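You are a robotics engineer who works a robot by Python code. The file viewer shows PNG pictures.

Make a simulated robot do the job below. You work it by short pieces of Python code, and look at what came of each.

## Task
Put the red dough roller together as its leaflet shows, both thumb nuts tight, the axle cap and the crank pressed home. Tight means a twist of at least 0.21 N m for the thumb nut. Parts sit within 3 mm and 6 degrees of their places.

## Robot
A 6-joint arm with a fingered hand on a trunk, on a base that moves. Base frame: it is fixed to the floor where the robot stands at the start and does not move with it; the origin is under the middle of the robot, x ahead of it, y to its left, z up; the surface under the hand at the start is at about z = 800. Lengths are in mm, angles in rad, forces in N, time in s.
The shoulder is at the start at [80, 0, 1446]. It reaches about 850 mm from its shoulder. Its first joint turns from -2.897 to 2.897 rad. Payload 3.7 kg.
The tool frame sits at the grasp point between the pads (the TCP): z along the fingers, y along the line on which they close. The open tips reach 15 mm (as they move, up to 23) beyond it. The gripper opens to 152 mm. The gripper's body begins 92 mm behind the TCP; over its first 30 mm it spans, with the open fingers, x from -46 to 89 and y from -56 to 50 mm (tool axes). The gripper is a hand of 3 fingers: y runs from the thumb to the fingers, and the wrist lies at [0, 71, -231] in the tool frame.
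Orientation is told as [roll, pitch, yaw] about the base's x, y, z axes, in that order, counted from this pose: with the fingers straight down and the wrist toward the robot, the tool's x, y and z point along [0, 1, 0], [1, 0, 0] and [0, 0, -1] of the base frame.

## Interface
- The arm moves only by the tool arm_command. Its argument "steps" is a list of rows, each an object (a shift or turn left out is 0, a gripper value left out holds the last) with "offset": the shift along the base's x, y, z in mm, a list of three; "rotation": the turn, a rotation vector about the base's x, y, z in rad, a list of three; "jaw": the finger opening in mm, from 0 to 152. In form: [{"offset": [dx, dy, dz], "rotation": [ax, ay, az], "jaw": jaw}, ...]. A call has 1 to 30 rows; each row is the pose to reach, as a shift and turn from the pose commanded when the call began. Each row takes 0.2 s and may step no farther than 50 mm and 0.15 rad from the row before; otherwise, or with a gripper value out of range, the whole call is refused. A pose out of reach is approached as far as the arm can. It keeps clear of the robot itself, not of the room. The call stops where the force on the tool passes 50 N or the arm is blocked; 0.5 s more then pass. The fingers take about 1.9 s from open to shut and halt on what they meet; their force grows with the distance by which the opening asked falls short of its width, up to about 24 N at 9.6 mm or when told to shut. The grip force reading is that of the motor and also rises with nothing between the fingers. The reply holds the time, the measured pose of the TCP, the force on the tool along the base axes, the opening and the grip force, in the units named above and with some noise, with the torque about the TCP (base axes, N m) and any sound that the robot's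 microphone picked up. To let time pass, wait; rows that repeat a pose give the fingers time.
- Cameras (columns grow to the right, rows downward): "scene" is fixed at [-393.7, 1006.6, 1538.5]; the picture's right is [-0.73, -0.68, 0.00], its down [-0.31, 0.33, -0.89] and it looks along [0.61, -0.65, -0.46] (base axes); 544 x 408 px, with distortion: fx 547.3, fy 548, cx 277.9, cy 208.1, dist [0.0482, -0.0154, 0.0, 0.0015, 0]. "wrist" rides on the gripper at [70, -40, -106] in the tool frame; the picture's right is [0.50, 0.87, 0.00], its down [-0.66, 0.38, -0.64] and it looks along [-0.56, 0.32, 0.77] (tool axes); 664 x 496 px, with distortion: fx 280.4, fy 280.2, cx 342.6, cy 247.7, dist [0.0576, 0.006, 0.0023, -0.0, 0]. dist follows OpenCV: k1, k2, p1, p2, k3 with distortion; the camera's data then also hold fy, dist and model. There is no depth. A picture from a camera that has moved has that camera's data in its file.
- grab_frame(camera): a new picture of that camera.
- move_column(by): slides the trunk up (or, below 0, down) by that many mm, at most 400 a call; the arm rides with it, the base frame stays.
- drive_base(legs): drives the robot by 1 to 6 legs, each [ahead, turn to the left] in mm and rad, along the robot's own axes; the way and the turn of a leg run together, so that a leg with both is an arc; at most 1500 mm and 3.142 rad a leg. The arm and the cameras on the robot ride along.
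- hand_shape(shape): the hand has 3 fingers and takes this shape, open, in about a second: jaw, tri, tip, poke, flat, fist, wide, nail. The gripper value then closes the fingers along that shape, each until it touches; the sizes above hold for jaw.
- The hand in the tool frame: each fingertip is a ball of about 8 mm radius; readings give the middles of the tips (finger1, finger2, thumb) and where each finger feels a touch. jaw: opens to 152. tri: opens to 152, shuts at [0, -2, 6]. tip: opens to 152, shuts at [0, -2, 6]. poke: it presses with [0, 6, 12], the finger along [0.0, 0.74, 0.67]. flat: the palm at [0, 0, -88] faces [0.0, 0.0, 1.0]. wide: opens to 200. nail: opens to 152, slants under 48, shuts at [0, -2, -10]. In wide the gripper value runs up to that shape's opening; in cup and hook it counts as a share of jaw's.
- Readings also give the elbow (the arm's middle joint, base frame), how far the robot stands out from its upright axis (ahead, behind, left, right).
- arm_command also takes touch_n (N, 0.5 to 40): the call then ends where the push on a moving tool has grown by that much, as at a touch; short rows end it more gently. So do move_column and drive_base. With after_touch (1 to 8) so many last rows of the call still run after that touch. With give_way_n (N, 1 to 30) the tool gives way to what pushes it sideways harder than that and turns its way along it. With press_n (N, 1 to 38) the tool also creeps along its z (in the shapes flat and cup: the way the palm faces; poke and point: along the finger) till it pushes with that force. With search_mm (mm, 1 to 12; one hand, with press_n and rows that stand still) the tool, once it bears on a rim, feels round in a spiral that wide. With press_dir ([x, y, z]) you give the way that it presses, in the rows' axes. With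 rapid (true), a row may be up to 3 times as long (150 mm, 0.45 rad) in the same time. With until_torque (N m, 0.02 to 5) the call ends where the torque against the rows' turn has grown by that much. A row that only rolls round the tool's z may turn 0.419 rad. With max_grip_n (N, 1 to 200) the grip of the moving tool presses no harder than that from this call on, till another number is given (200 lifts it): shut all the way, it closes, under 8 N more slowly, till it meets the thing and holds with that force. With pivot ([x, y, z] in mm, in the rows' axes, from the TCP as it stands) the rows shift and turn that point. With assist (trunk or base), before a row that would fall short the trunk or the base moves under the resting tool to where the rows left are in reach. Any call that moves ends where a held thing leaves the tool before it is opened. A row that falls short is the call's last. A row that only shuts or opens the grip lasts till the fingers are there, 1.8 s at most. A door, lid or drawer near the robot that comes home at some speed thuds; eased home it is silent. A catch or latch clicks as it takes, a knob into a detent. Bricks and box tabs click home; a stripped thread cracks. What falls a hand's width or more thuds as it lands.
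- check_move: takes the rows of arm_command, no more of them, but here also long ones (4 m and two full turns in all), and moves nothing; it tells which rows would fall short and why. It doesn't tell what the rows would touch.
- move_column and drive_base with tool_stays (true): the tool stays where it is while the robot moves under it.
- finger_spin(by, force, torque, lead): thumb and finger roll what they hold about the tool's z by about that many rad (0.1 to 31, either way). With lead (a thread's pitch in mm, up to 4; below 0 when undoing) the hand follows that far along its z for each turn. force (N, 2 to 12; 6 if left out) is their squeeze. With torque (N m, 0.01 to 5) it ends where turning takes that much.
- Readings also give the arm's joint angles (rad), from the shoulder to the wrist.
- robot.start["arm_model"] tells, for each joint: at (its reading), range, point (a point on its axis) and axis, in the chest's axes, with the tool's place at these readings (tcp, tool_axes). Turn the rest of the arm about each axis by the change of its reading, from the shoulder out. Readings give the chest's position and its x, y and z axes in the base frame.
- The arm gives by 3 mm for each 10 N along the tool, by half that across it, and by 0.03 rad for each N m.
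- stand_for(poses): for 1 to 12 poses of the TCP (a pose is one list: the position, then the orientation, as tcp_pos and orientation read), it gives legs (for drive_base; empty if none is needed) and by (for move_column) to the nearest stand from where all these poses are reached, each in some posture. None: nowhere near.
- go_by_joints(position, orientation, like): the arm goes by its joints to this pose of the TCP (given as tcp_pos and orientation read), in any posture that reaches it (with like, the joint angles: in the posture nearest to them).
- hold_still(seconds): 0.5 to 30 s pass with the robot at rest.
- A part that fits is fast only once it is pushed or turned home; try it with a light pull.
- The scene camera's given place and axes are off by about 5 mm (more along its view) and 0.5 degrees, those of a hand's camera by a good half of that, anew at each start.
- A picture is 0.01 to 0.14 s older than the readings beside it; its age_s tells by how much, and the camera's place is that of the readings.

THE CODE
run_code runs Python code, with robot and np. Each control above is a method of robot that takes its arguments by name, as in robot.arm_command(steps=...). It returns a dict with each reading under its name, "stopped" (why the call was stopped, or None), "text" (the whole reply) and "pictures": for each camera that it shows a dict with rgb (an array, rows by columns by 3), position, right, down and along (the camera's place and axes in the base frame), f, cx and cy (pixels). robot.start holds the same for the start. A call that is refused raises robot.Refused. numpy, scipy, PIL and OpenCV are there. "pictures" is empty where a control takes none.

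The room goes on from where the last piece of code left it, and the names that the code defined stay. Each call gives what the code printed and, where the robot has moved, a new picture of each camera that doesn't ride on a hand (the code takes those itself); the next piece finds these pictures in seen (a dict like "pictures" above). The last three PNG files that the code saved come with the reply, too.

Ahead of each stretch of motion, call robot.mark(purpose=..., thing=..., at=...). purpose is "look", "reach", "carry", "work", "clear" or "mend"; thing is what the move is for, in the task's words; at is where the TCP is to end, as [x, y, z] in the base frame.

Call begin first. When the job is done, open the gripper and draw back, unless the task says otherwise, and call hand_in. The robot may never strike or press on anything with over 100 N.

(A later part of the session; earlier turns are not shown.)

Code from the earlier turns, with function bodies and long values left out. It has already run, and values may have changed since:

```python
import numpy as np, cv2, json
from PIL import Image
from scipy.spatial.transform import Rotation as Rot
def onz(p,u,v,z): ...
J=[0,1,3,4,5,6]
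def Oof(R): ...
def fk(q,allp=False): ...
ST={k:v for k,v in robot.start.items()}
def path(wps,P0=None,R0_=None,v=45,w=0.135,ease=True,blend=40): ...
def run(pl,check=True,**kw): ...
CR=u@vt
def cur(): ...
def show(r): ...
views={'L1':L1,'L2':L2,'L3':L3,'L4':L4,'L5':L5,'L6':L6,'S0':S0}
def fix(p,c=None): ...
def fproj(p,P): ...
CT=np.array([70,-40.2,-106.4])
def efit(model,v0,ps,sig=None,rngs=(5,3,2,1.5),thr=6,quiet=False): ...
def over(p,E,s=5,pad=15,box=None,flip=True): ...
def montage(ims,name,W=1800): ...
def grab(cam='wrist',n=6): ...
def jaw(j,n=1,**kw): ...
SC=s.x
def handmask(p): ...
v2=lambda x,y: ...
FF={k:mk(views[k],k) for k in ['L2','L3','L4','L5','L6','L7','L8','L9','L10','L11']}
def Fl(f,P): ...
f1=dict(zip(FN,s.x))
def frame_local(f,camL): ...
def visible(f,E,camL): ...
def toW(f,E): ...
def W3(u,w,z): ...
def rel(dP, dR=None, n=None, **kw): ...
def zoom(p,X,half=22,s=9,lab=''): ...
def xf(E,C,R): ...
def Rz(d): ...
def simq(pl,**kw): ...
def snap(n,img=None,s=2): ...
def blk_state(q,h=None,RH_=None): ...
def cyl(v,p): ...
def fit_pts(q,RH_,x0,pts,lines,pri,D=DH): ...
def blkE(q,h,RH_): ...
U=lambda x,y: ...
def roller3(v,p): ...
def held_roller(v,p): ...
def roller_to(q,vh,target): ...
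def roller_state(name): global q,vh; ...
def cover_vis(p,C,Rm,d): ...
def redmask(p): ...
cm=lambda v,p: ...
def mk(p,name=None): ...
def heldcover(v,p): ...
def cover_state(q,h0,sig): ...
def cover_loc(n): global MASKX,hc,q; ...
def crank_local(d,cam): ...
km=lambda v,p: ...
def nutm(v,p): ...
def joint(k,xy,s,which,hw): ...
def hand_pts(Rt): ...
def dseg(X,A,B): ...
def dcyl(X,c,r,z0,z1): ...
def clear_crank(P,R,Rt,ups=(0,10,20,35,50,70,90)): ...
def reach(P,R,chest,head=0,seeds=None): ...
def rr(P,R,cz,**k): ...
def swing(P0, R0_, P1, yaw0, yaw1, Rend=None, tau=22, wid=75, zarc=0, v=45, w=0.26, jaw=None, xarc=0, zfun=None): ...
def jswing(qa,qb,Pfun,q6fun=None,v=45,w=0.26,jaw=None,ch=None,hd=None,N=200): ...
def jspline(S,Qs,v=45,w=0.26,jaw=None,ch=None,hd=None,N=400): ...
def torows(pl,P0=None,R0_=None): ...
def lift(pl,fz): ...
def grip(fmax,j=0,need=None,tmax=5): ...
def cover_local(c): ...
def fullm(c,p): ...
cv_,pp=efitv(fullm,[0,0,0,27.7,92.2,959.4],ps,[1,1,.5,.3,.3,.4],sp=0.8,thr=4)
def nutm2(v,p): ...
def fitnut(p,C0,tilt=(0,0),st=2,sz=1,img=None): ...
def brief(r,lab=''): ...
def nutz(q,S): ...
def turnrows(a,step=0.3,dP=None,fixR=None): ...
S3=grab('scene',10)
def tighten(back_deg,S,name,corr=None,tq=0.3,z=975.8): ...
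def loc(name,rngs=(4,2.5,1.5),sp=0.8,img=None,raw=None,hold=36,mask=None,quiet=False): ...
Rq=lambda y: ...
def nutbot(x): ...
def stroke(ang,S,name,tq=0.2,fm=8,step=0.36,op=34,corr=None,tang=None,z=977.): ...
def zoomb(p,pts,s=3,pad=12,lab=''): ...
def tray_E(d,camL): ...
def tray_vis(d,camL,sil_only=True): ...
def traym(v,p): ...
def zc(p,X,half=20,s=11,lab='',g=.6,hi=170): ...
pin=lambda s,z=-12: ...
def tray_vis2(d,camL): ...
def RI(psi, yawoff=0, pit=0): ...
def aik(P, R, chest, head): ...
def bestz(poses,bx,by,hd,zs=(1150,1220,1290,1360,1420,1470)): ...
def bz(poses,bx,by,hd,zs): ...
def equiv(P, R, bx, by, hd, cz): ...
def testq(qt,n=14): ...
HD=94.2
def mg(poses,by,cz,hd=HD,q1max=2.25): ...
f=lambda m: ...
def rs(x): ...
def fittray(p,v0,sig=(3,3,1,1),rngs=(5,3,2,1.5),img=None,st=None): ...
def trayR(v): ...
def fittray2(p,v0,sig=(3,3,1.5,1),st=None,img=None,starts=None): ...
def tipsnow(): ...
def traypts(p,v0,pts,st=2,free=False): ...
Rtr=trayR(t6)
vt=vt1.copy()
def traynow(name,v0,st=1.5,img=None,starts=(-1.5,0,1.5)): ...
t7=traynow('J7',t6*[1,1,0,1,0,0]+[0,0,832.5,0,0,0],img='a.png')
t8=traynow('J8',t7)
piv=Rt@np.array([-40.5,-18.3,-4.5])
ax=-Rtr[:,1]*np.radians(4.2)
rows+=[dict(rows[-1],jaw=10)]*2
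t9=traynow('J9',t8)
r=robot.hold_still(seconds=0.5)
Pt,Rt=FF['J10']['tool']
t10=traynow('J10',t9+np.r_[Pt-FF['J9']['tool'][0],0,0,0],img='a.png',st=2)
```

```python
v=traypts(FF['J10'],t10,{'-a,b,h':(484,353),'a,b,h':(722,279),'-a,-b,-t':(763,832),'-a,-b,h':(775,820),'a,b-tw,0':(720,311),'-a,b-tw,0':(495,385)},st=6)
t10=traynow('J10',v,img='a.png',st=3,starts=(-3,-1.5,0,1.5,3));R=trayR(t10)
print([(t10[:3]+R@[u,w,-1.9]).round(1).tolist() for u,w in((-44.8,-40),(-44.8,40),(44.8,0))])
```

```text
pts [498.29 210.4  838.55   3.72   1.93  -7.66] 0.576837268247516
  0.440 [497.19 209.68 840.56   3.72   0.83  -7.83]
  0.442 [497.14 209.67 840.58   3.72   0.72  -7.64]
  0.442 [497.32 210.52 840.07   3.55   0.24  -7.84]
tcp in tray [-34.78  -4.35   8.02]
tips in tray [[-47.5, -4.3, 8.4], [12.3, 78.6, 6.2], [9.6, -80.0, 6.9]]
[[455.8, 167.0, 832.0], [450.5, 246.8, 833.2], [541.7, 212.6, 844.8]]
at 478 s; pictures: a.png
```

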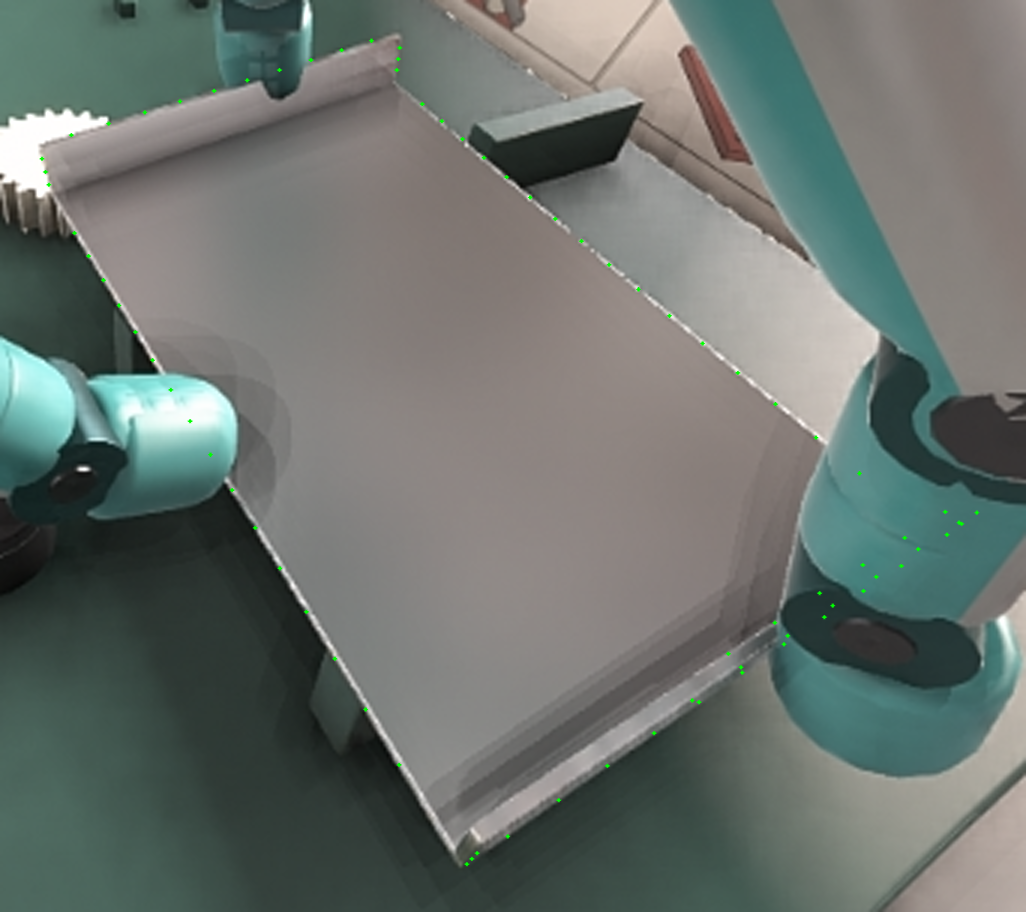

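```python
Pt,Rt=FF['J10']['tool'];piv=Rt@np.array([-40.8,-19.5,-4.3]);Rtr=Rz(t10[3]);ax=Rtr[:,1]*np.radians(7.8)
rows=[{'jaw':10}]+[{'offset':[0,0,6*f],'rotation':(ax*f).tolist()} for f in (.25,.7,1)]
r=robot.arm_command(steps=rows,pivot=piv.tolist(),max_grip_n=23);show(r);print(r['fingertips'])
snap('J11','w.png',2)
def carried(v,k0,k1):
    P0,R0=FF[k0]['tool'];P1,R1=FF[k1]['tool'];D=R1@R0.T;R=D@trayR(v);yaw=np.degrees(np.arctan2(R[1,0],R[0,0]));rv=np.degrees(Rot.from_matrix(Rz(yaw).T@R).as_rotvec())
    return np.r_[P1+D@(v[:3]-P0),yaw,rv[:2]]
v=carried(t10,'J10','J11');print(v);t11=traynow('J11',v,st=3,img='a.png')
```

```text
t 479.4 stop None Pcam [462.37 202.57 856.67] Ocam [  0.27   0.29 124.21] P [461.7, 201.2, 856.8] F [0.3, 0.3, -1.8] T [-0.02, 0.07, -0.02] w 111.9 g 22.1 q [ 0.96  0.85  0.76 -0.7  -1.68 -1.52] chest [16.4, -170.6, 1310.0]
   > touch: [[10.5, 2.2, 9.6], [-80.2, 43.1, -4.2], [-3.0, -82.2, -4.1]]
[[11.6, 5.5, 0.0], [-82.8, 47.4, 0.2], [0.4, -87.7, 2.2]]
[496.83 209.17 848.79   3.58   0.59  -0.15]
  0.352 [496.96 209.05 848.85   3.47   0.11  -0.42]
  0.354 [497.1  209.95 848.4    3.38  -0.04  -0.78]
  0.355 [496.96 209.05 848.87   3.47   0.11  -0.41]
tcp in tray [-34.86  -4.37   8.08]
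tips in tray [[-47.6, -5.6, 8.2], [12.1, 78.7, 6.7], [9.6, -80.0, 6.1]]
at 479 s; pictures: scene, w.png, a.png
```

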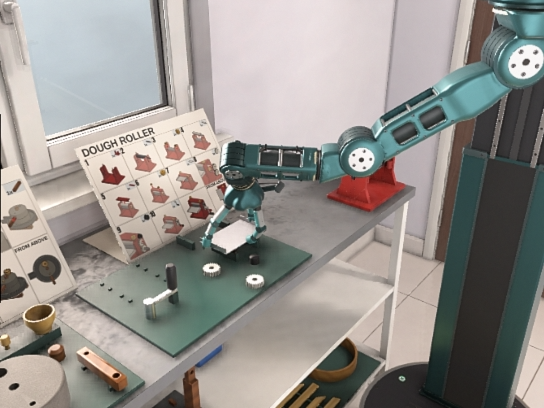

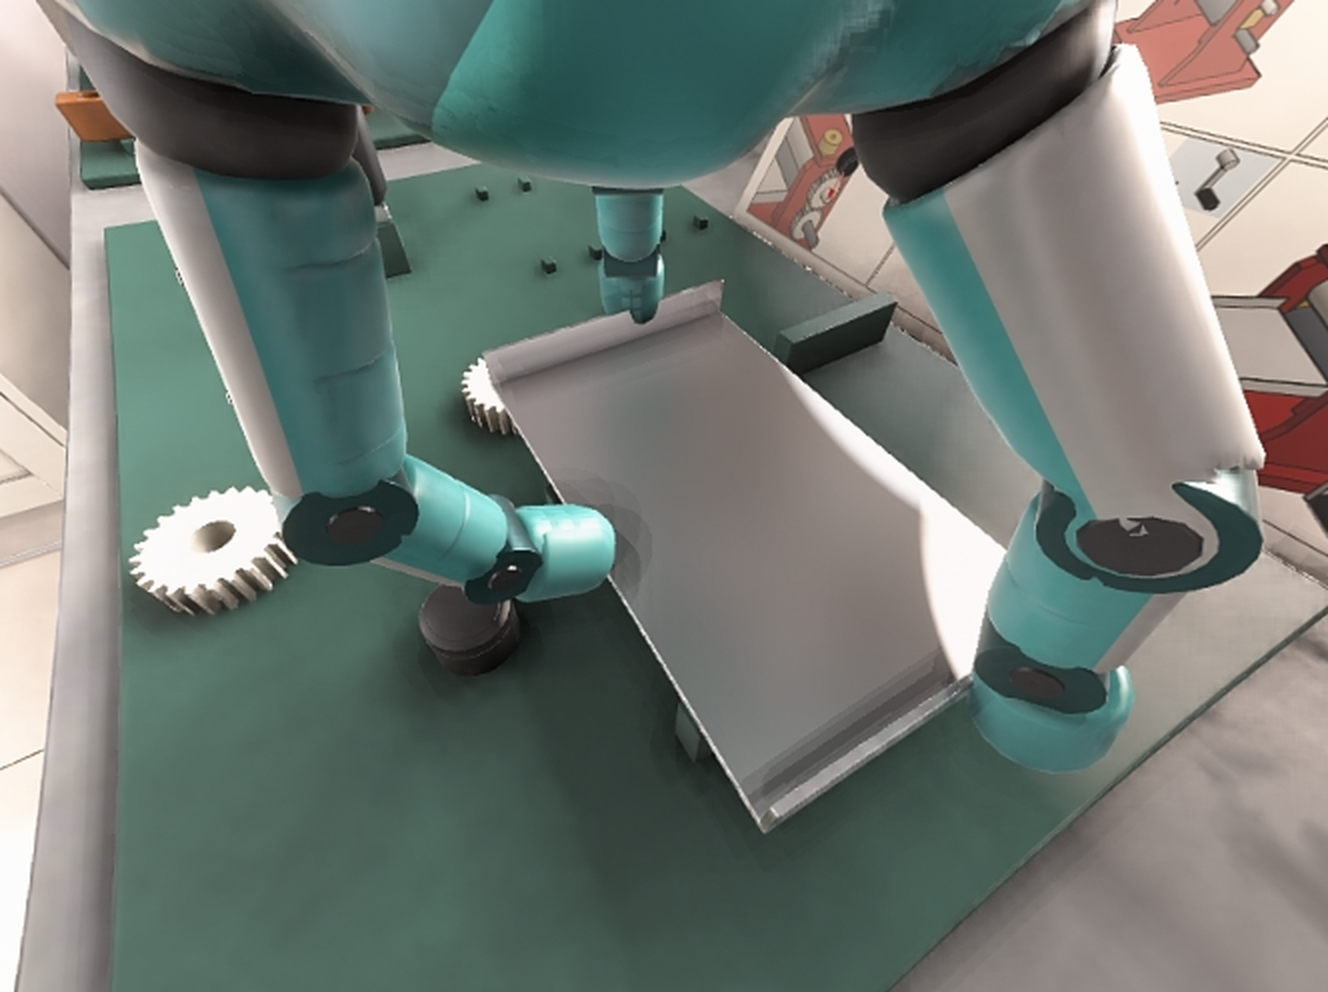

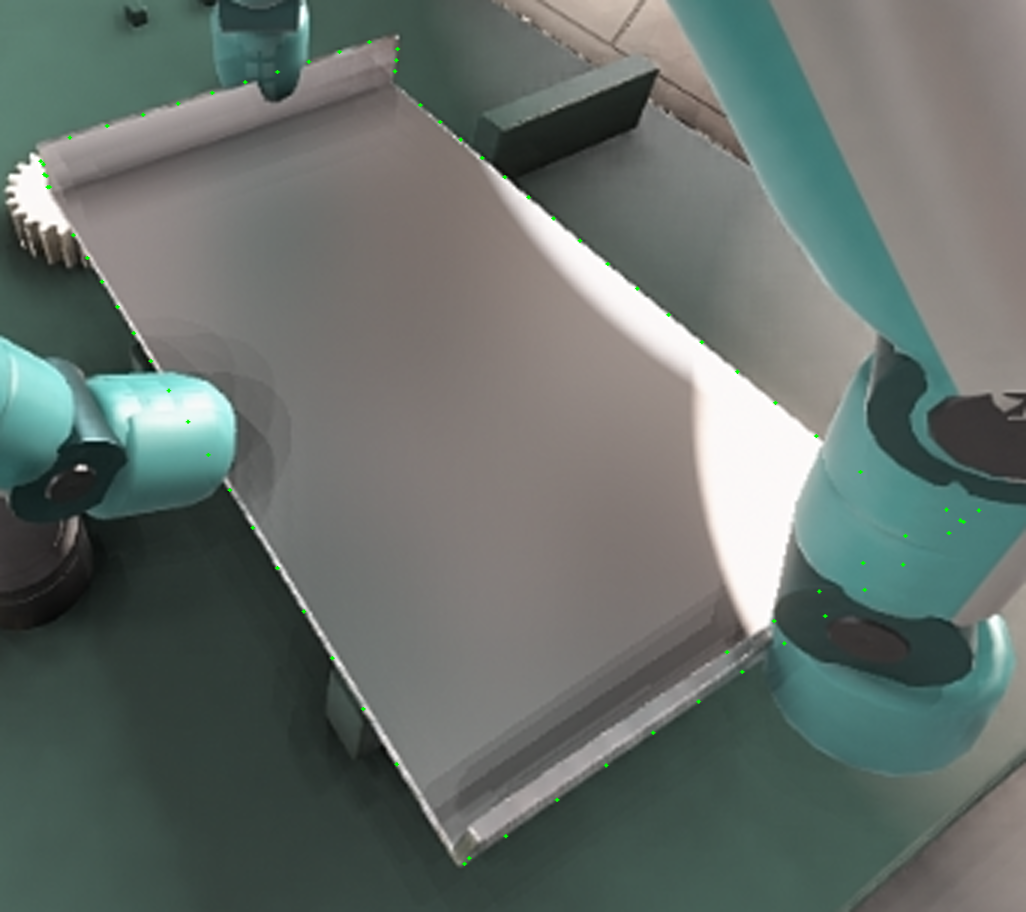

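```python
def traytarget(v,k,u,w,z,pitch=0):
    # tool pose that puts the held tray's floor centre at (u,w,z), square to the frame
    P,R=FF[k]['tool'];D=Rz(f1['yaw'])@Rot.from_rotvec([0,np.radians(pitch),0]).as_matrix()@trayR(v).T;return W3(u,w,z)+D@(P-v[:3]),D@R
Pa,Ra=traytarget(t11,'J11',-101,0,923);print(Pa,np.degrees(Oof(Ra)))
P0,R0_=cur();dz=92
wp=[(Pa+[-22,330,18],Ra),(Pa+[-22,170,10],Ra),(Pa+[-14,20,3],Ra),(Pa,Ra)]
pl=path(wp,P0+[0,0,dz],R0_,v=38);o=simq(pl,dz=dz);print(len(pl),[round(x[0][5],2) for x in o])
for P,R,_ in pl: print(Fl(f1,P)[0].round(),end=' ')
```

```text
[ 315.36 -317.86  931.08] [  0.69   0.17 124.85]
max err 0.0 qmin [ 0.97 -0.08  0.94 -0.79 -2.   -2.79] qmax [ 2.22  0.76  2.22 -0.27 -1.42 -1.58] elbow zmin [  16.  -91. 1059.]
17 [np.float64(-1.74), np.float64(-1.83), np.float64(-1.9), np.float64(-1.94), np.float64(-1.97), np.float64(-1.99), np.float64(-2.0), np.float64(-1.96), np.float64(-1.9), np.float64(-1.82), np.float64(-1.74), np.float64(-1.67), np.float64(-1.6), np.float64(-1.54), np.float64(-1.49), np.float64(-1.45), np.float64(-1.42)]
[ 33. 490. 949.] [  7. 464. 949.] [-19. 439. 949.] [-46. 413. 949.] [-72. 387. 949.] [-98. 361. 949.] [-125.  336.  949.] [-136.  303.  948.] [-139.  266.  946.] [-141.  229.  944.] [-144.  193.  942.] [-146.  156.  941.] [-147.  119.  939.] [-147.   82.  937.] [-148.   45.  935.] [-144.   10.  933.] [-136.   -4.  931.]
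at 479 s; pictures: none, as the robot has not moved
```

```python
wp=[(Pa+[10,330,-6],Rz(12)@Ra),(Pa+[-22,170,0],Rz(6)@Ra),(Pa+[-14,20,2],Ra),(Pa,Ra)]
pl=path(wp,P0+[0,0,dz],R0_,v=38);o=simq(pl,dz=dz);print(len(pl),[round(float(x[0][5]),2) for x in o])
r=robot.move_column(by=dz);show(r)
snap('J12');t12=traynow('J12',carried(t11,'J11','J12'),st=2)
if abs(t12[5]-t11[5])<2:
    r=run(path(wp,v=38))
    snap('J13','w.png',2)
```

```text
max err 0.0 qmin [ 0.97 -0.11  0.94 -0.73 -1.82 -2.79] qmax [ 2.22  0.76  2.21 -0.27 -1.42 -1.59] elbow zmin [   9.  -91. 1059.]
17 [-1.72, -1.78, -1.81, -1.82, -1.82, -1.8, -1.77, -1.75, -1.71, -1.67, -1.63, -1.58, -1.54, -1.5, -1.47, -1.44, -1.42]
t 481.1 stop None Pcam [464.54 201.06 947.55] Ocam [  0.24   0.21 124.29] P [462.0, 201.5, 947.2] F [0.6, -0.1, -1.5] T [-0.05, 0.1, -0.01] w 111.5 g 23.0 q [ 0.96  0.85  0.76 -0.7  -1.67 -1.52] chest [16.9, -170.4, 1401.5]
   > touch: [[10.2, 2.2, 9.6], [-79.0, 42.4, -3.7], [-1.4, -81.4, -3.4]]
  0.389 [498.82 207.4  940.42   3.41  -0.47   0.29]
  0.389 [498.81 207.39 940.45   3.4   -0.49   0.31]
  0.411 [498.91 208.27 940.07   3.33  -0.59   0.  ]
tcp in tray [-34.63  -4.34   6.92]
tips in tray [[-47.4, -5.6, 6.9], [12.1, 78.8, 7.1], [10.0, -79.8, 4.7]]
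t 483.3 stop stopped in row 9: the held thing left the tool; the commanded pose is now the measured one Pcam [320.51  -2.38 927.51] Ocam [  0.63  -0.23 136.57] P [320.9, -2.7, 926.9] F [-0.6, -0.1, 0.8] T [-0.05, 0.01, -0.01] w 56.4 g 0.1 q [ 1.18  0.04  2.04 -0.67 -1.77 -2.15] chest [17.4, -169.6, 1401.2]
   > heard: thud
   > stopped in row 9: the held thing left the tool; the commanded pose is now the measured one
at 484 s; pictures: scene, w.png
```

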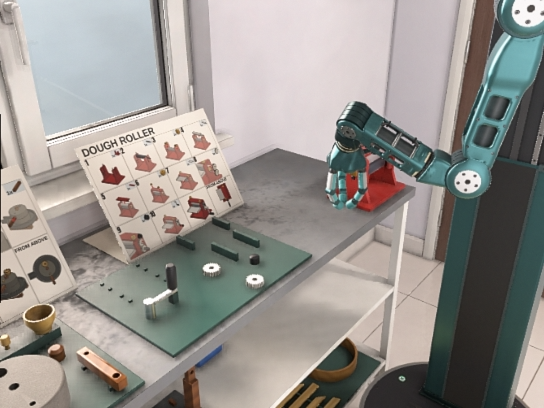

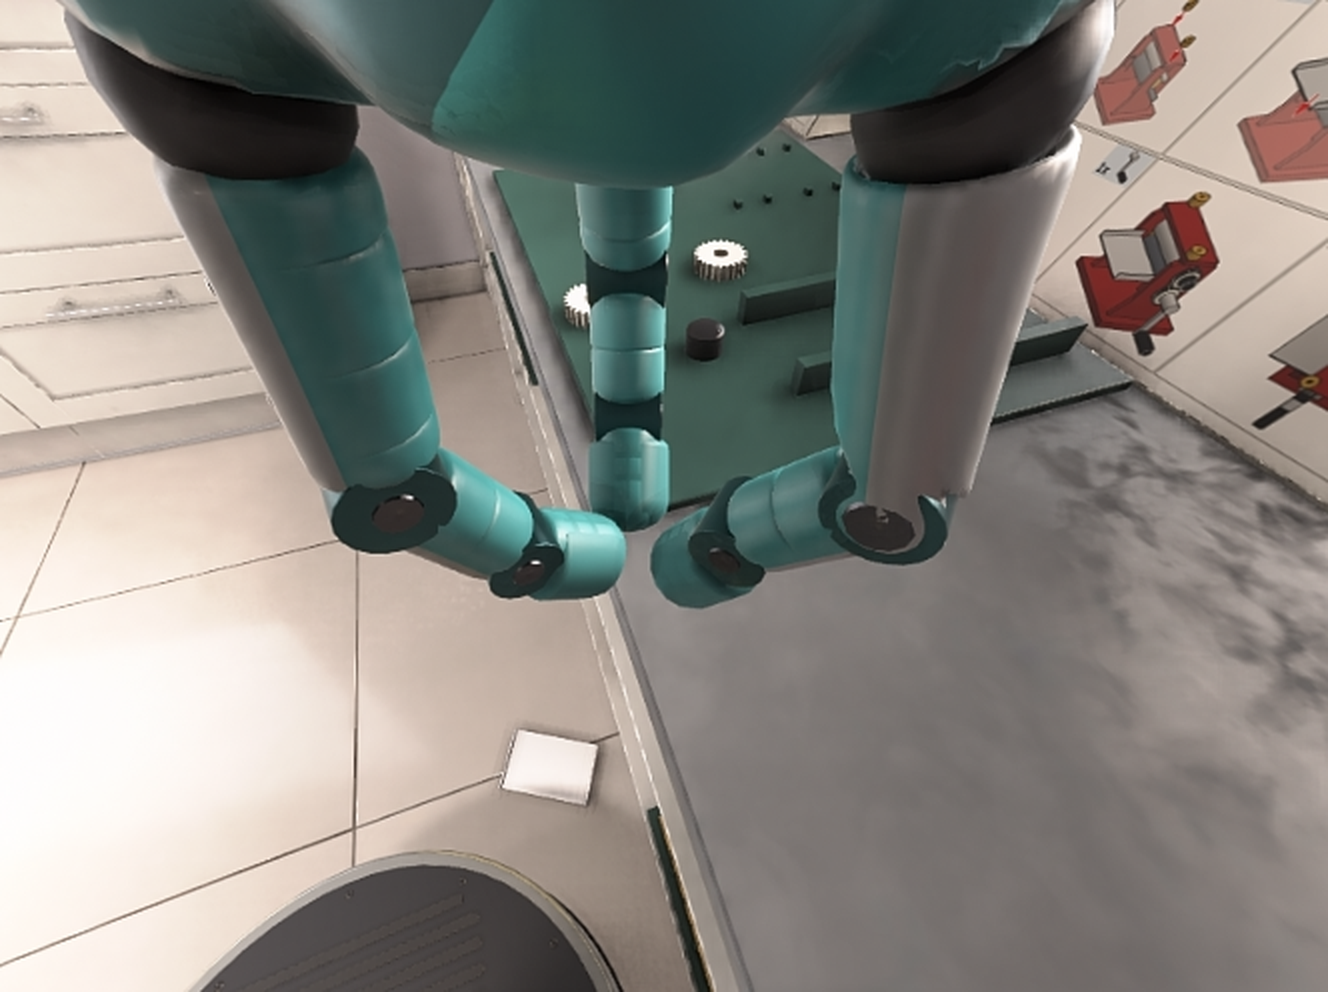

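```python
p=FF['J13'];X=onz(p,*v2(550,766),10);print(X)
for xy in [(517,729),(599,741),(588,805),(500,787)]: print(onz(p,*v2(*xy),10))
S4=grab('scene',10);FF['S4']=fix(S4,SC);views['S4']=S4
montage([zoom(p,X,36,12)],'a.png');Image.fromarray(S4['rgb']).resize((1632,1224),Image.LANCZOS).save('s.png')
```

```text
[206.5  212.65  10.  ]
[157.88 286.6   10.  ]
[294.19 231.37  10.  ]
[258.82 140.1   10.  ]
[122.7  201.69  10.  ]
at 484 s; pictures: a.png, s.png
```

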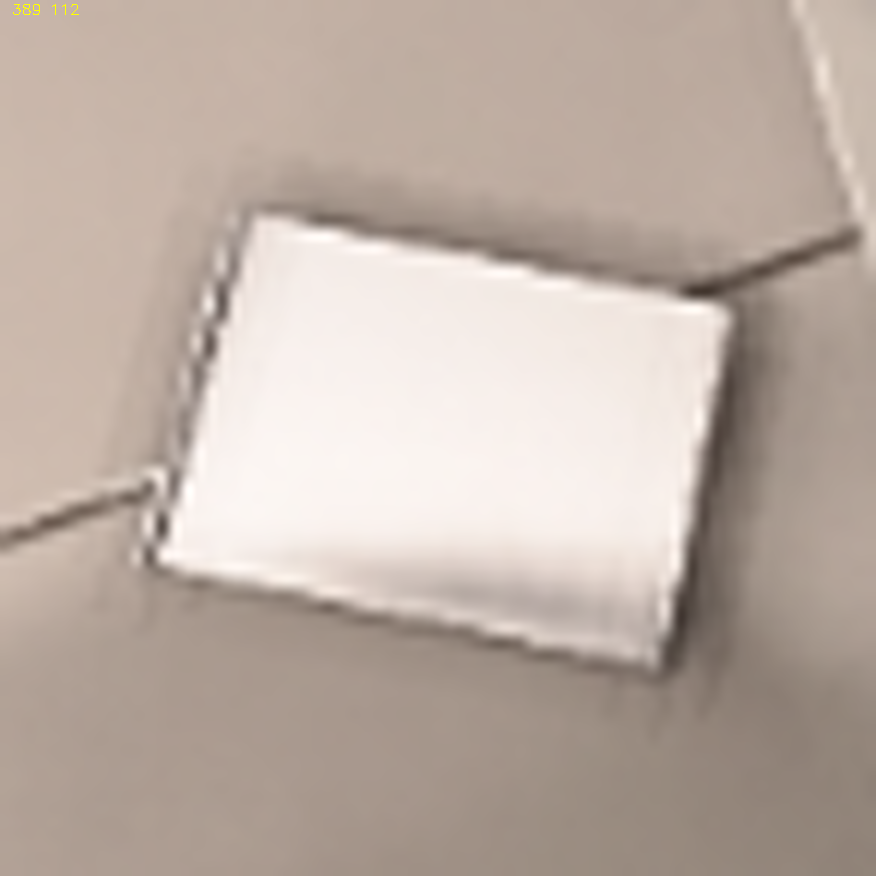

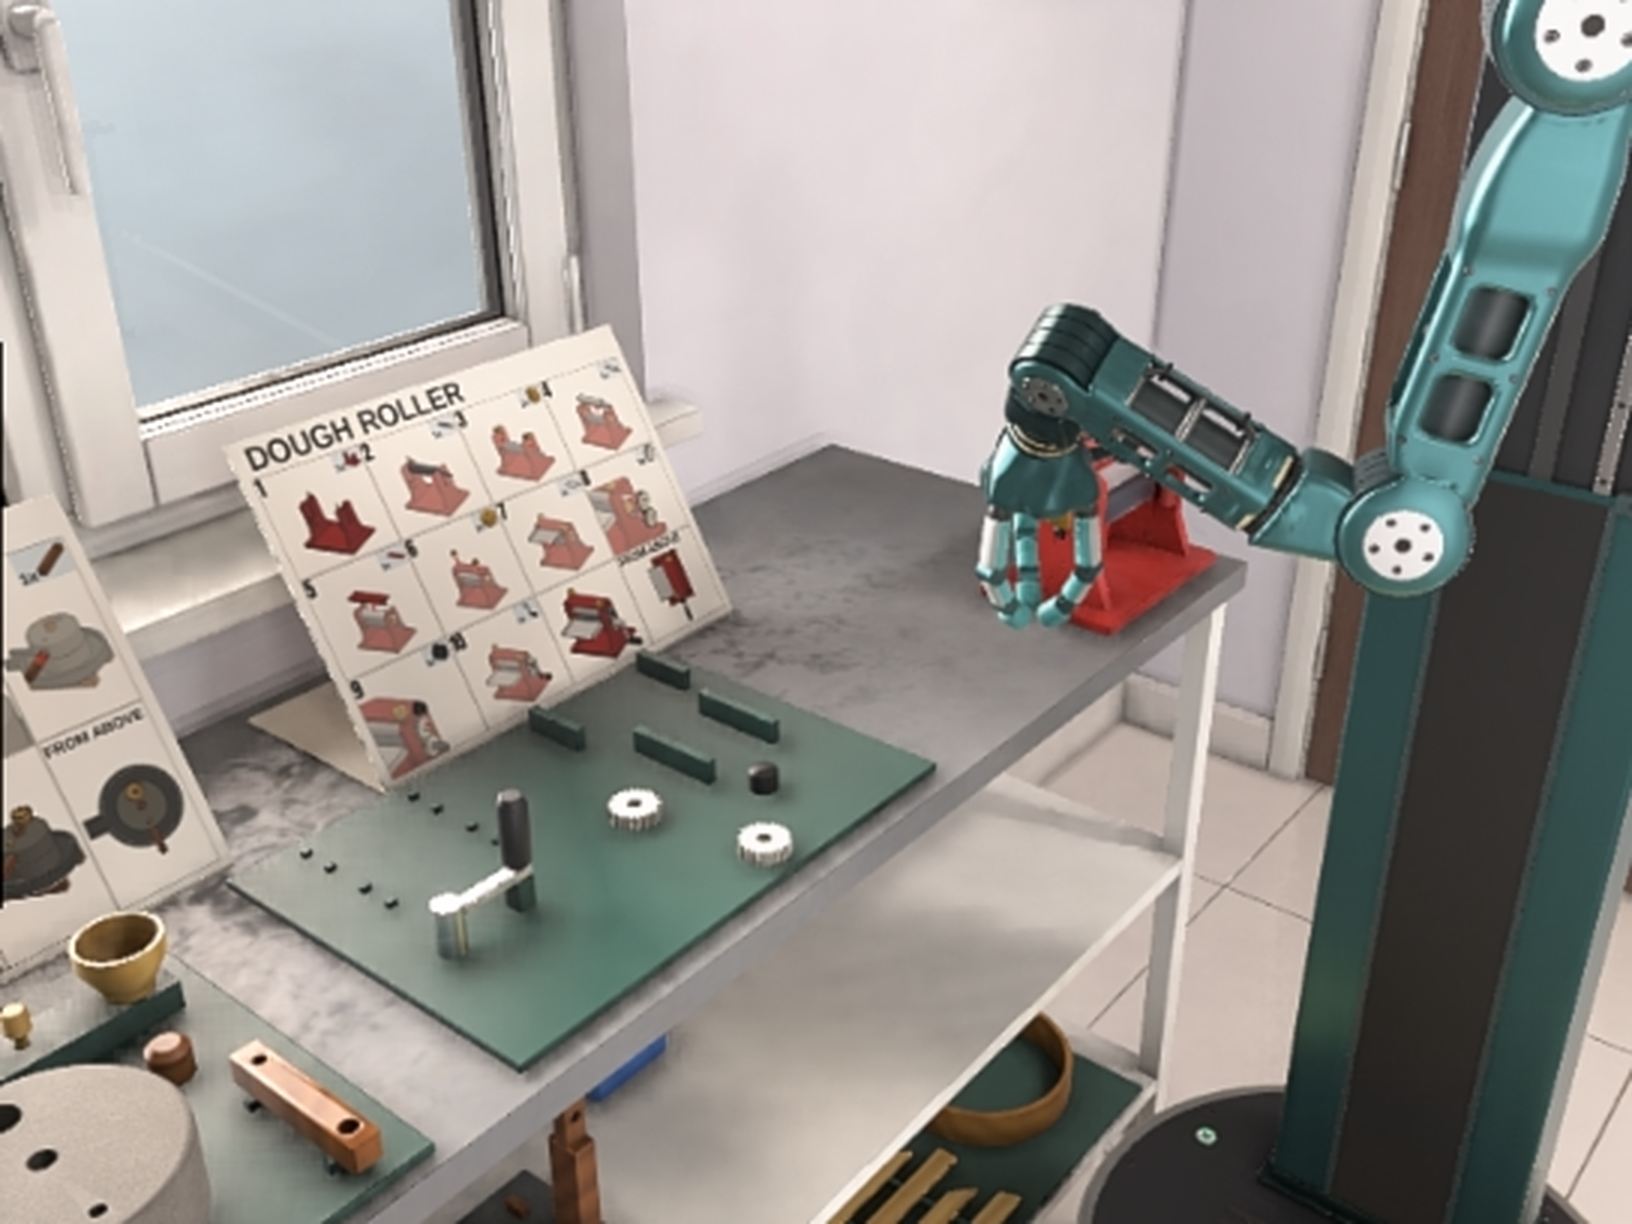

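```python
def cz(k,u,v,h=26,s=8):
    c=cv2.resize(views[k]['rgb'][v-h:v+h,u-h:u+h],None,fx=s,fy=s,interpolation=cv2.INTER_CUBIC)[::-1,::-1].copy();cv2.putText(c,k,(3,14),0,.5,(255,255,0),1)
    cv2.line(c,(h*s,0),(h*s,2*h*s),(255,0,0),1);cv2.line(c,(0,h*s),(2*h*s,h*s),(255,0,0),1);return c
ims=[]
for k in ('J10','J11','J12'):
    ims+=[cz(k,*[int(x) for x in v2(*xy)]) for xy in [(766,826),(490,370),(640,305),(975,690)]]
montage(ims,'a.png',W=1670)
for k in ('J9','J11'): print(k,joint(k,(1036,681),2,'t',10))
d=np.abs(S4['rgb'].astype(int)-S3['rgb'].astype(int)).max(2);Image.fromarray(np.clip(d*4,0,255).astype(np.uint8)).resize((1088,816)).save('b.png')
```

```text
J9 [ 80.12 -21.68]
J11 [ 80.12 -21.68]
at 484 s; pictures: a.png, b.png
```

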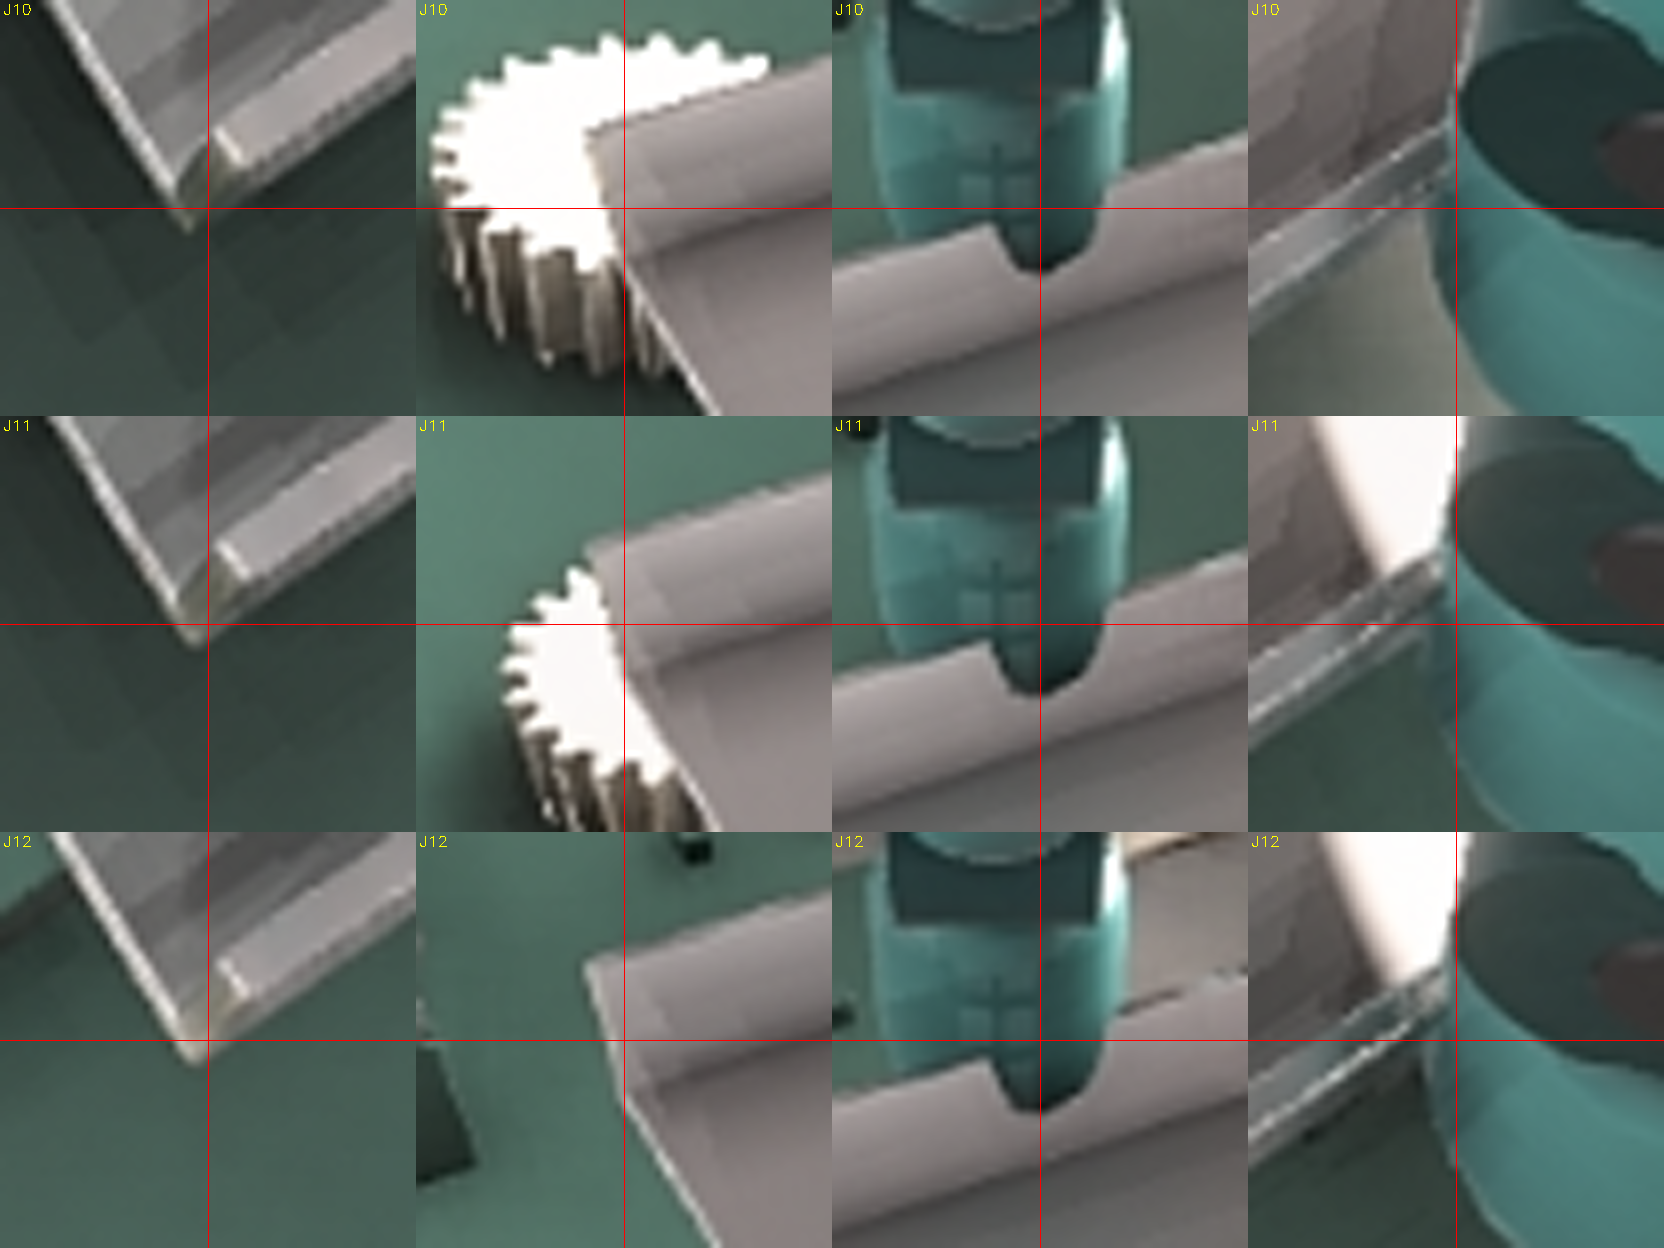

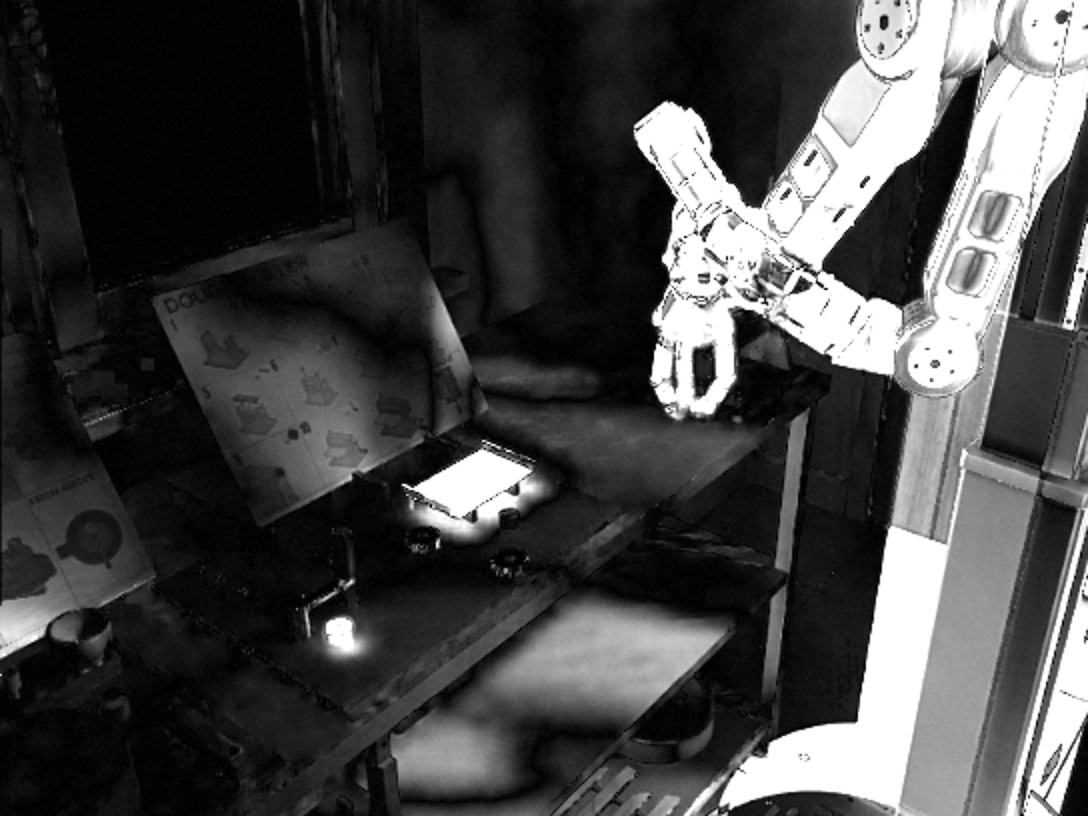

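```python
SL=-np.degrees(np.arctan(23/(44.8+37.8)))
def floorpose(x): 
    R=Rz(x[2])@Rot.from_rotvec([0,np.radians(x[3]),0]).as_matrix();z=-(R@[-44.8,0,-1.9])[2];return np.array([x[0],x[1],z,x[2],0,x[3]])
def fitfloor(p,x0,rngs=(3,2,1.5),sig=(8,8,5,.7)):
    p=dict(p);p['mask']=cv2.dilate(handmask(p),np.ones((3,3),np.uint8));v0=floorpose(x0);p['tv']=tray_vis2(vt[4:],trayR(v0).T@(p['position']-v0[:3]))
    def m(x,p):
        v=floorpose(x);R=trayR(v);return xf(tray_E(vt[4:],R.T@(p['position']-v[:3]))[p['tv']],v[:3],R)
    x=efit(m,x0,[p],sig,rngs=rngs);return x,over(p,m(x,p),s=10 if np.linalg.norm(p['position']-v0[:3])>600 else 3)
xa,ia=fitfloor(FF['J13'],[207,213,-113,SL]);xb,ib=fitfloor(FF['J13'],[207,213,67,SL]);montage([ia,ib],'a.png')
def rimR(beta,side=-1):
    # tool axes in the tray frame for a pinch on the rim at side*w, fingers inside, hand leaning outward by beta
    b=np.radians(beta);z=np.array([0,-side*np.sin(b),-np.cos(b)]);y=np.array([0,-side*np.cos(b),np.sin(b)]);return np.c_[np.cross(y,z),y,z]
def rimpose(v,u=-19,beta=27,side=-1,zf=7.5,gap=6.5):
    Rl=rimR(beta,side);Fc=np.array([u,side*(71.1-gap),zf]);Pl=Fc-Rl@[0,4,6];R=trayR(v);return v[:3]+R@Pl,R@Rl
ch=np.array(ST['chest position']);hd=ST['robot x, y, heading'][2]
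for nm,x in (('rear to base',xa),('rear away',xb)):
    P,R=rimpose(floorpose(x));print(nm,P,(P+R@[0,71,-231]).round())
    for cz in (642,680):
        for dy in (0,40):
            b=aik(P,R,np.array([ch[0],ch[1]+dy,cz]),hd);print('  ',cz,dy,None if b is None else (round(b[0],2),b[1][J].round(2)))
vfin=lambda u,z:np.r_[W3(u,0,z),f1['yaw'],0,0]
for by in (-260,-320,-400,-500,-620):
    print(by,[f(mg([rimpose(vfin(-70.7,896)),rimpose(vfin(-70.7,923)),rimpose(vfin(-101,925))],by,cz)) for cz in (1300,1350,1400,1440,1475)])
```

```text
fit [ 208.58  212.35 -109.46  -13.94] 
  sd [0.35 0.38 0.41 0.65] n 52 med px 0.69 inl 0.50
fit [206.75 211.32  65.65 -15.4 ] 
  sd [0.29 0.22 0.16 0.67] n 83 med px 0.13 inl 0.90
rear to base [148.77 255.86  18.76] [129. 324. 250.]
   642 0 (np.float64(0.49), array([ 0.38,  0.48,  0.81,  0.24, -1.52,  1.62]))
   642 40 (np.float64(0.38), array([ 0.41,  0.32,  1.08,  0.23, -1.63,  1.62]))
   680 0 None
   680 40 (np.float64(0.57), array([ 0.41,  0.39,  0.81,  0.24, -1.44,  1.57]))
rear away [262.57 162.73  19.32] [274.  88. 249.]
   642 0 (np.float64(0.86), array([ 1.08,  0.08,  1.41, -0.06, -1.14, -2.08]))
   642 40 (np.float64(0.8), array([ 1.19,  0.01,  1.49, -0.02, -1.15, -2.2 ]))
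   680 0 (np.float64(0.93), array([ 1.08,  0.11,  1.22, -0.07, -0.98, -2.07]))
   680 40 (np.float64(0.8), array([ 1.19,  0.05,  1.3 , -0.02, -1.  , -2.2 ]))
-260 ['  . ', '  . ', '0.06', '0.06', '0.06']
-320 ['  . ', '  . ', '0.08', '0.18', '0.18']
-400 ['  . ', '  . ', '  . ', '0.14', '0.26']
-500 ['  . ', '  . ', '  . ', '0.06', '0.18']
-620 ['  . ', '  . ', '  . ', '  . ', '0.11']
at 484 s; pictures: a.png
```

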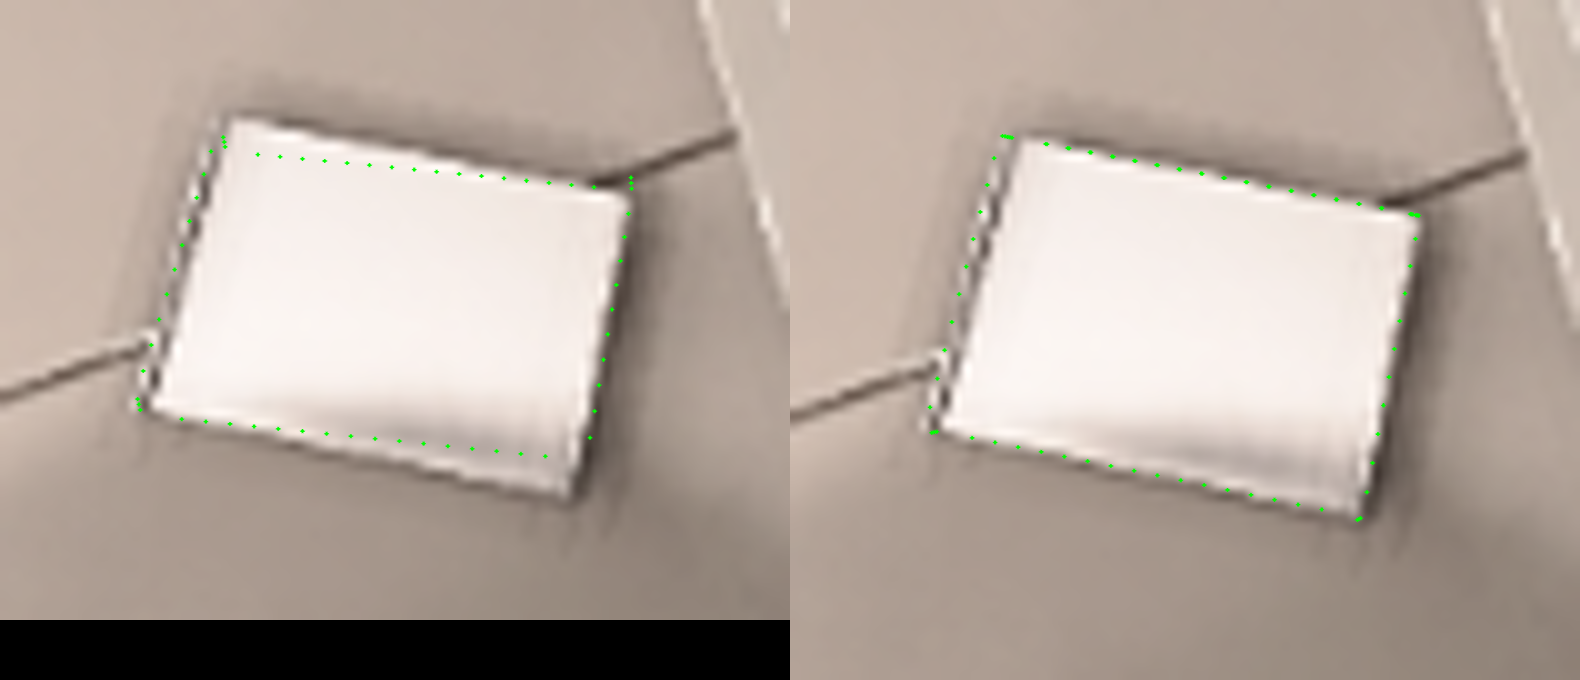

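```python
vfl=floorpose(xb);P,R=rimpose(vfl,side=1);print(P,(P+R@[0,71,-231]).round(),np.degrees(Oof(R)))
for cz in (642,680,720):
    b=aik(P,R,np.array([ch[0],ch[1],cz]),hd);print('  ',cz,None if b is None else (round(b[0],2),b[1][J].round(2)))
for by in (0,-60,-120,-176,-240):
    print(by,[f(mg([rimpose(vfin(-70.7,896),side=1),rimpose(vfin(-70.7,923),side=1),rimpose(vfin(-101,925),side=1)],by,cz)) for cz in (1350,1400,1440,1475)])
def synth(P,R,Es,name=None):
    q=dict(FF['J13']);Rw=CR@R.T;q['position']=P+R@CT;q['right'],q['down'],q['along']=Rw;im=np.full((496,664,3),255,np.uint8)
    mk_=handmask(FF['F5']);im[mk_>0]=(200,230,230)
    for E,c in Es:
        ok=(E[:,:3]-q['position'])@q['along']>20
        for u,v in fproj(q,E[ok,:3]):
            if abs(u)<2000 and abs(v)<2000: cv2.circle(im,(int(u),int(v)),1,c,-1)
    return im[::-1,::-1].copy()
ims=[]
for u,z in((-101,925),(-70.7,921),(-70.7,896)):
    v=vfin(u,z);P,R=rimpose(v,side=1);cam=P+R@CT;c=Fl(f1,cam)[0];E=frame_local(f1,c);E=toW(f1,E[visible(f1,E,c)])
    T=xf(tray_E(vt[4:],trayR(v).T@(cam-v[:3])),v[:3],trayR(v));TL=np.c_[Fl(f1,T[:,:3]),T[:,3:]];T=T[visible(f1,TL,c)]
    ims.append(synth(P,R,[(E,(255,0,0)),(toW(f1,cover_local(cv_)),(255,120,120)),(T,(0,0,255))]))
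montage(ims,'a.png',W=2000)
```

```text
[133.41 221.19  19.32] [ 69. 181. 249.] [ 17.18 -25.96 -32.06]
   642 (np.float64(0.8), array([ 0.31, -0.05,  1.56,  0.18, -1.21,  1.71]))
   680 (np.float64(0.95), array([ 0.31, -0.02,  1.37,  0.19, -1.06,  1.68]))
   720 (np.float64(1.1), array([ 0.31,  0.04,  1.14,  0.22, -0.88,  1.63]))
0 ['  . ', '  . ', '0.00', '0.00']
-60 ['  . ', '  . ', '  . ', '0.10']
-120 ['  . ', '  . ', '  . ', '0.09']
-176 ['  . ', '  . ', '  . ', '0.09']
-240 ['  . ', '  . ', '  . ', '0.12']
at 484 s; pictures: a.png
```

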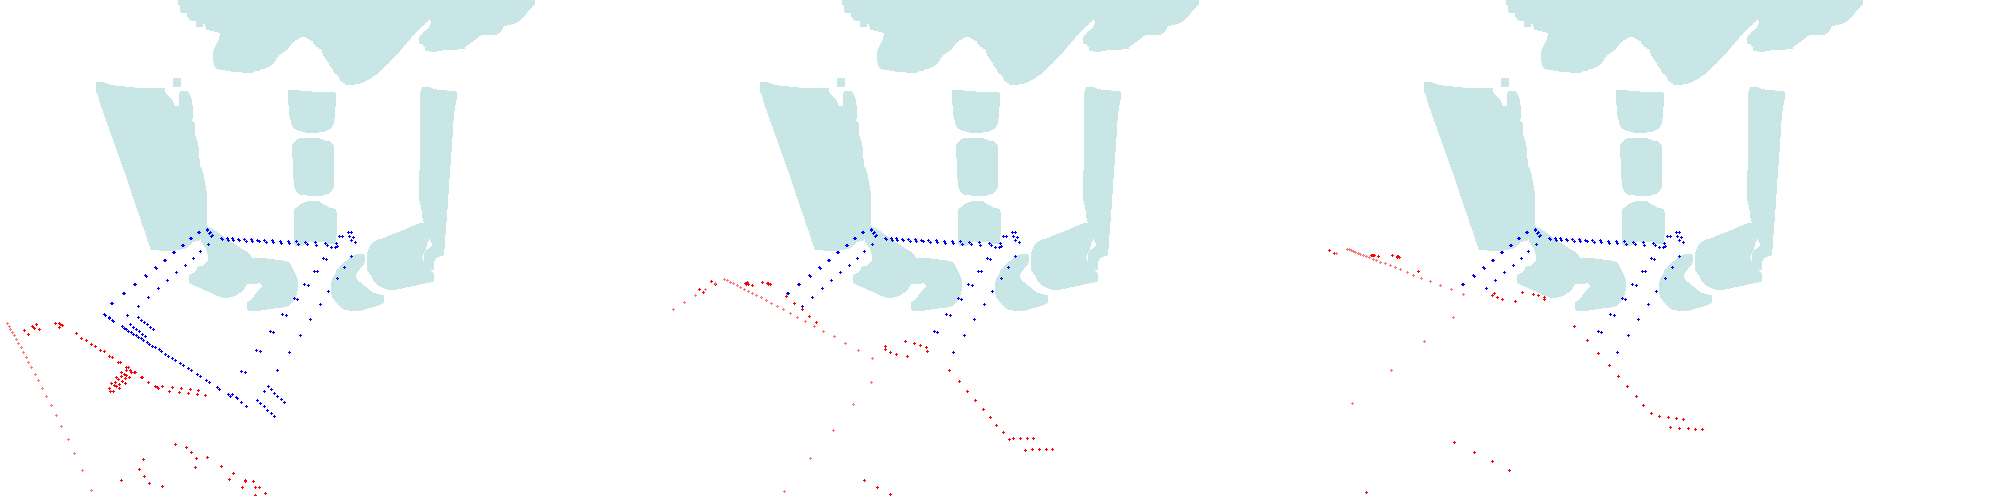

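```python
P,R=rimpose(vfl,side=1)
print(robot.stand_for(poses=[list(map(float,np.r_[P,Oof(R)])),list(map(float,np.r_[P+[0,0,60],Oof(R)]))])['text'])
print(robot.check_move(steps=torows([(P,R,None)]))['text'])
for by in (-240,-280,-320,-360,-420):
    print(by,'floor',[f(mg([(P,R),(P+[0,0,60],R)],by,cz)) for cz in (642,660,680,700)],'frame',[f(mg([rimpose(vfin(-70.7,896),side=1),rimpose(vfin(-70.7,923),side=1),rimpose(vfin(-101,925),side=1)],by,cz)) for cz in (1440,1475)])
    b=aik(P,R,np.array([-0.0734*by,by,660.]),np.radians(HD))
    if b: print('    elbow',(fk(b[1],True)[2][2]@Rz(HD).T+[-0.0734*by,by,660]).round())
p=FF['J13']
for xy in [(650,808),(700,990),(490,255),(533,383)]:
    print([onz(p,*v2(*xy),z).round().tolist() for z in (150,200)])
```

```text
legs: [[0.0, -0.524]]
by: -700.0
would fall short: row 1 (row 1: the arm is stretched; short by 642.0 mm and 1.937 rad; the last pose is in reach with the trunk moved by -650.0 mm; with assist the robot looks for a place from which the rows are in reach)
fingertips at the last pose, as now bent (base frame): [[141.0, 225.0, 19.0], [135.0, 212.0, 15.0], [123.0, 228.0, 7.0]]
-240 floor ['0.62', '0.69', '0.76', '0.75'] frame ['  . ', '0.12']
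    elbow [ 28. -66. 330.]
-280 floor ['0.67', '0.74', '0.66', '0.46'] frame ['0.02', '0.15']
    elbow [ 35. -61. 347.]
-320 floor ['0.65', '0.50', '0.19', '  . '] frame ['0.05', '0.18']
    elbow [ 41. -48. 377.]
-360 floor ['  . ', '  . ', '  . ', '  . '] frame ['0.08', '0.21']
-420 floor ['  . ', '  . ', '  . ', '  . '] frame ['0.13', '0.26']
[[348.0, 85.0, 150.0], [346.0, 75.0, 200.0]]
[[360.0, -104.0, 150.0], [356.0, -103.0, 200.0]]
[[243.0, 1724.0, 150.0], [246.0, 1622.0, 200.0]]
[[298.0, 1061.0, 150.0], [298.0, 996.0, 200.0]]
at 484 s; pictures: scene
```

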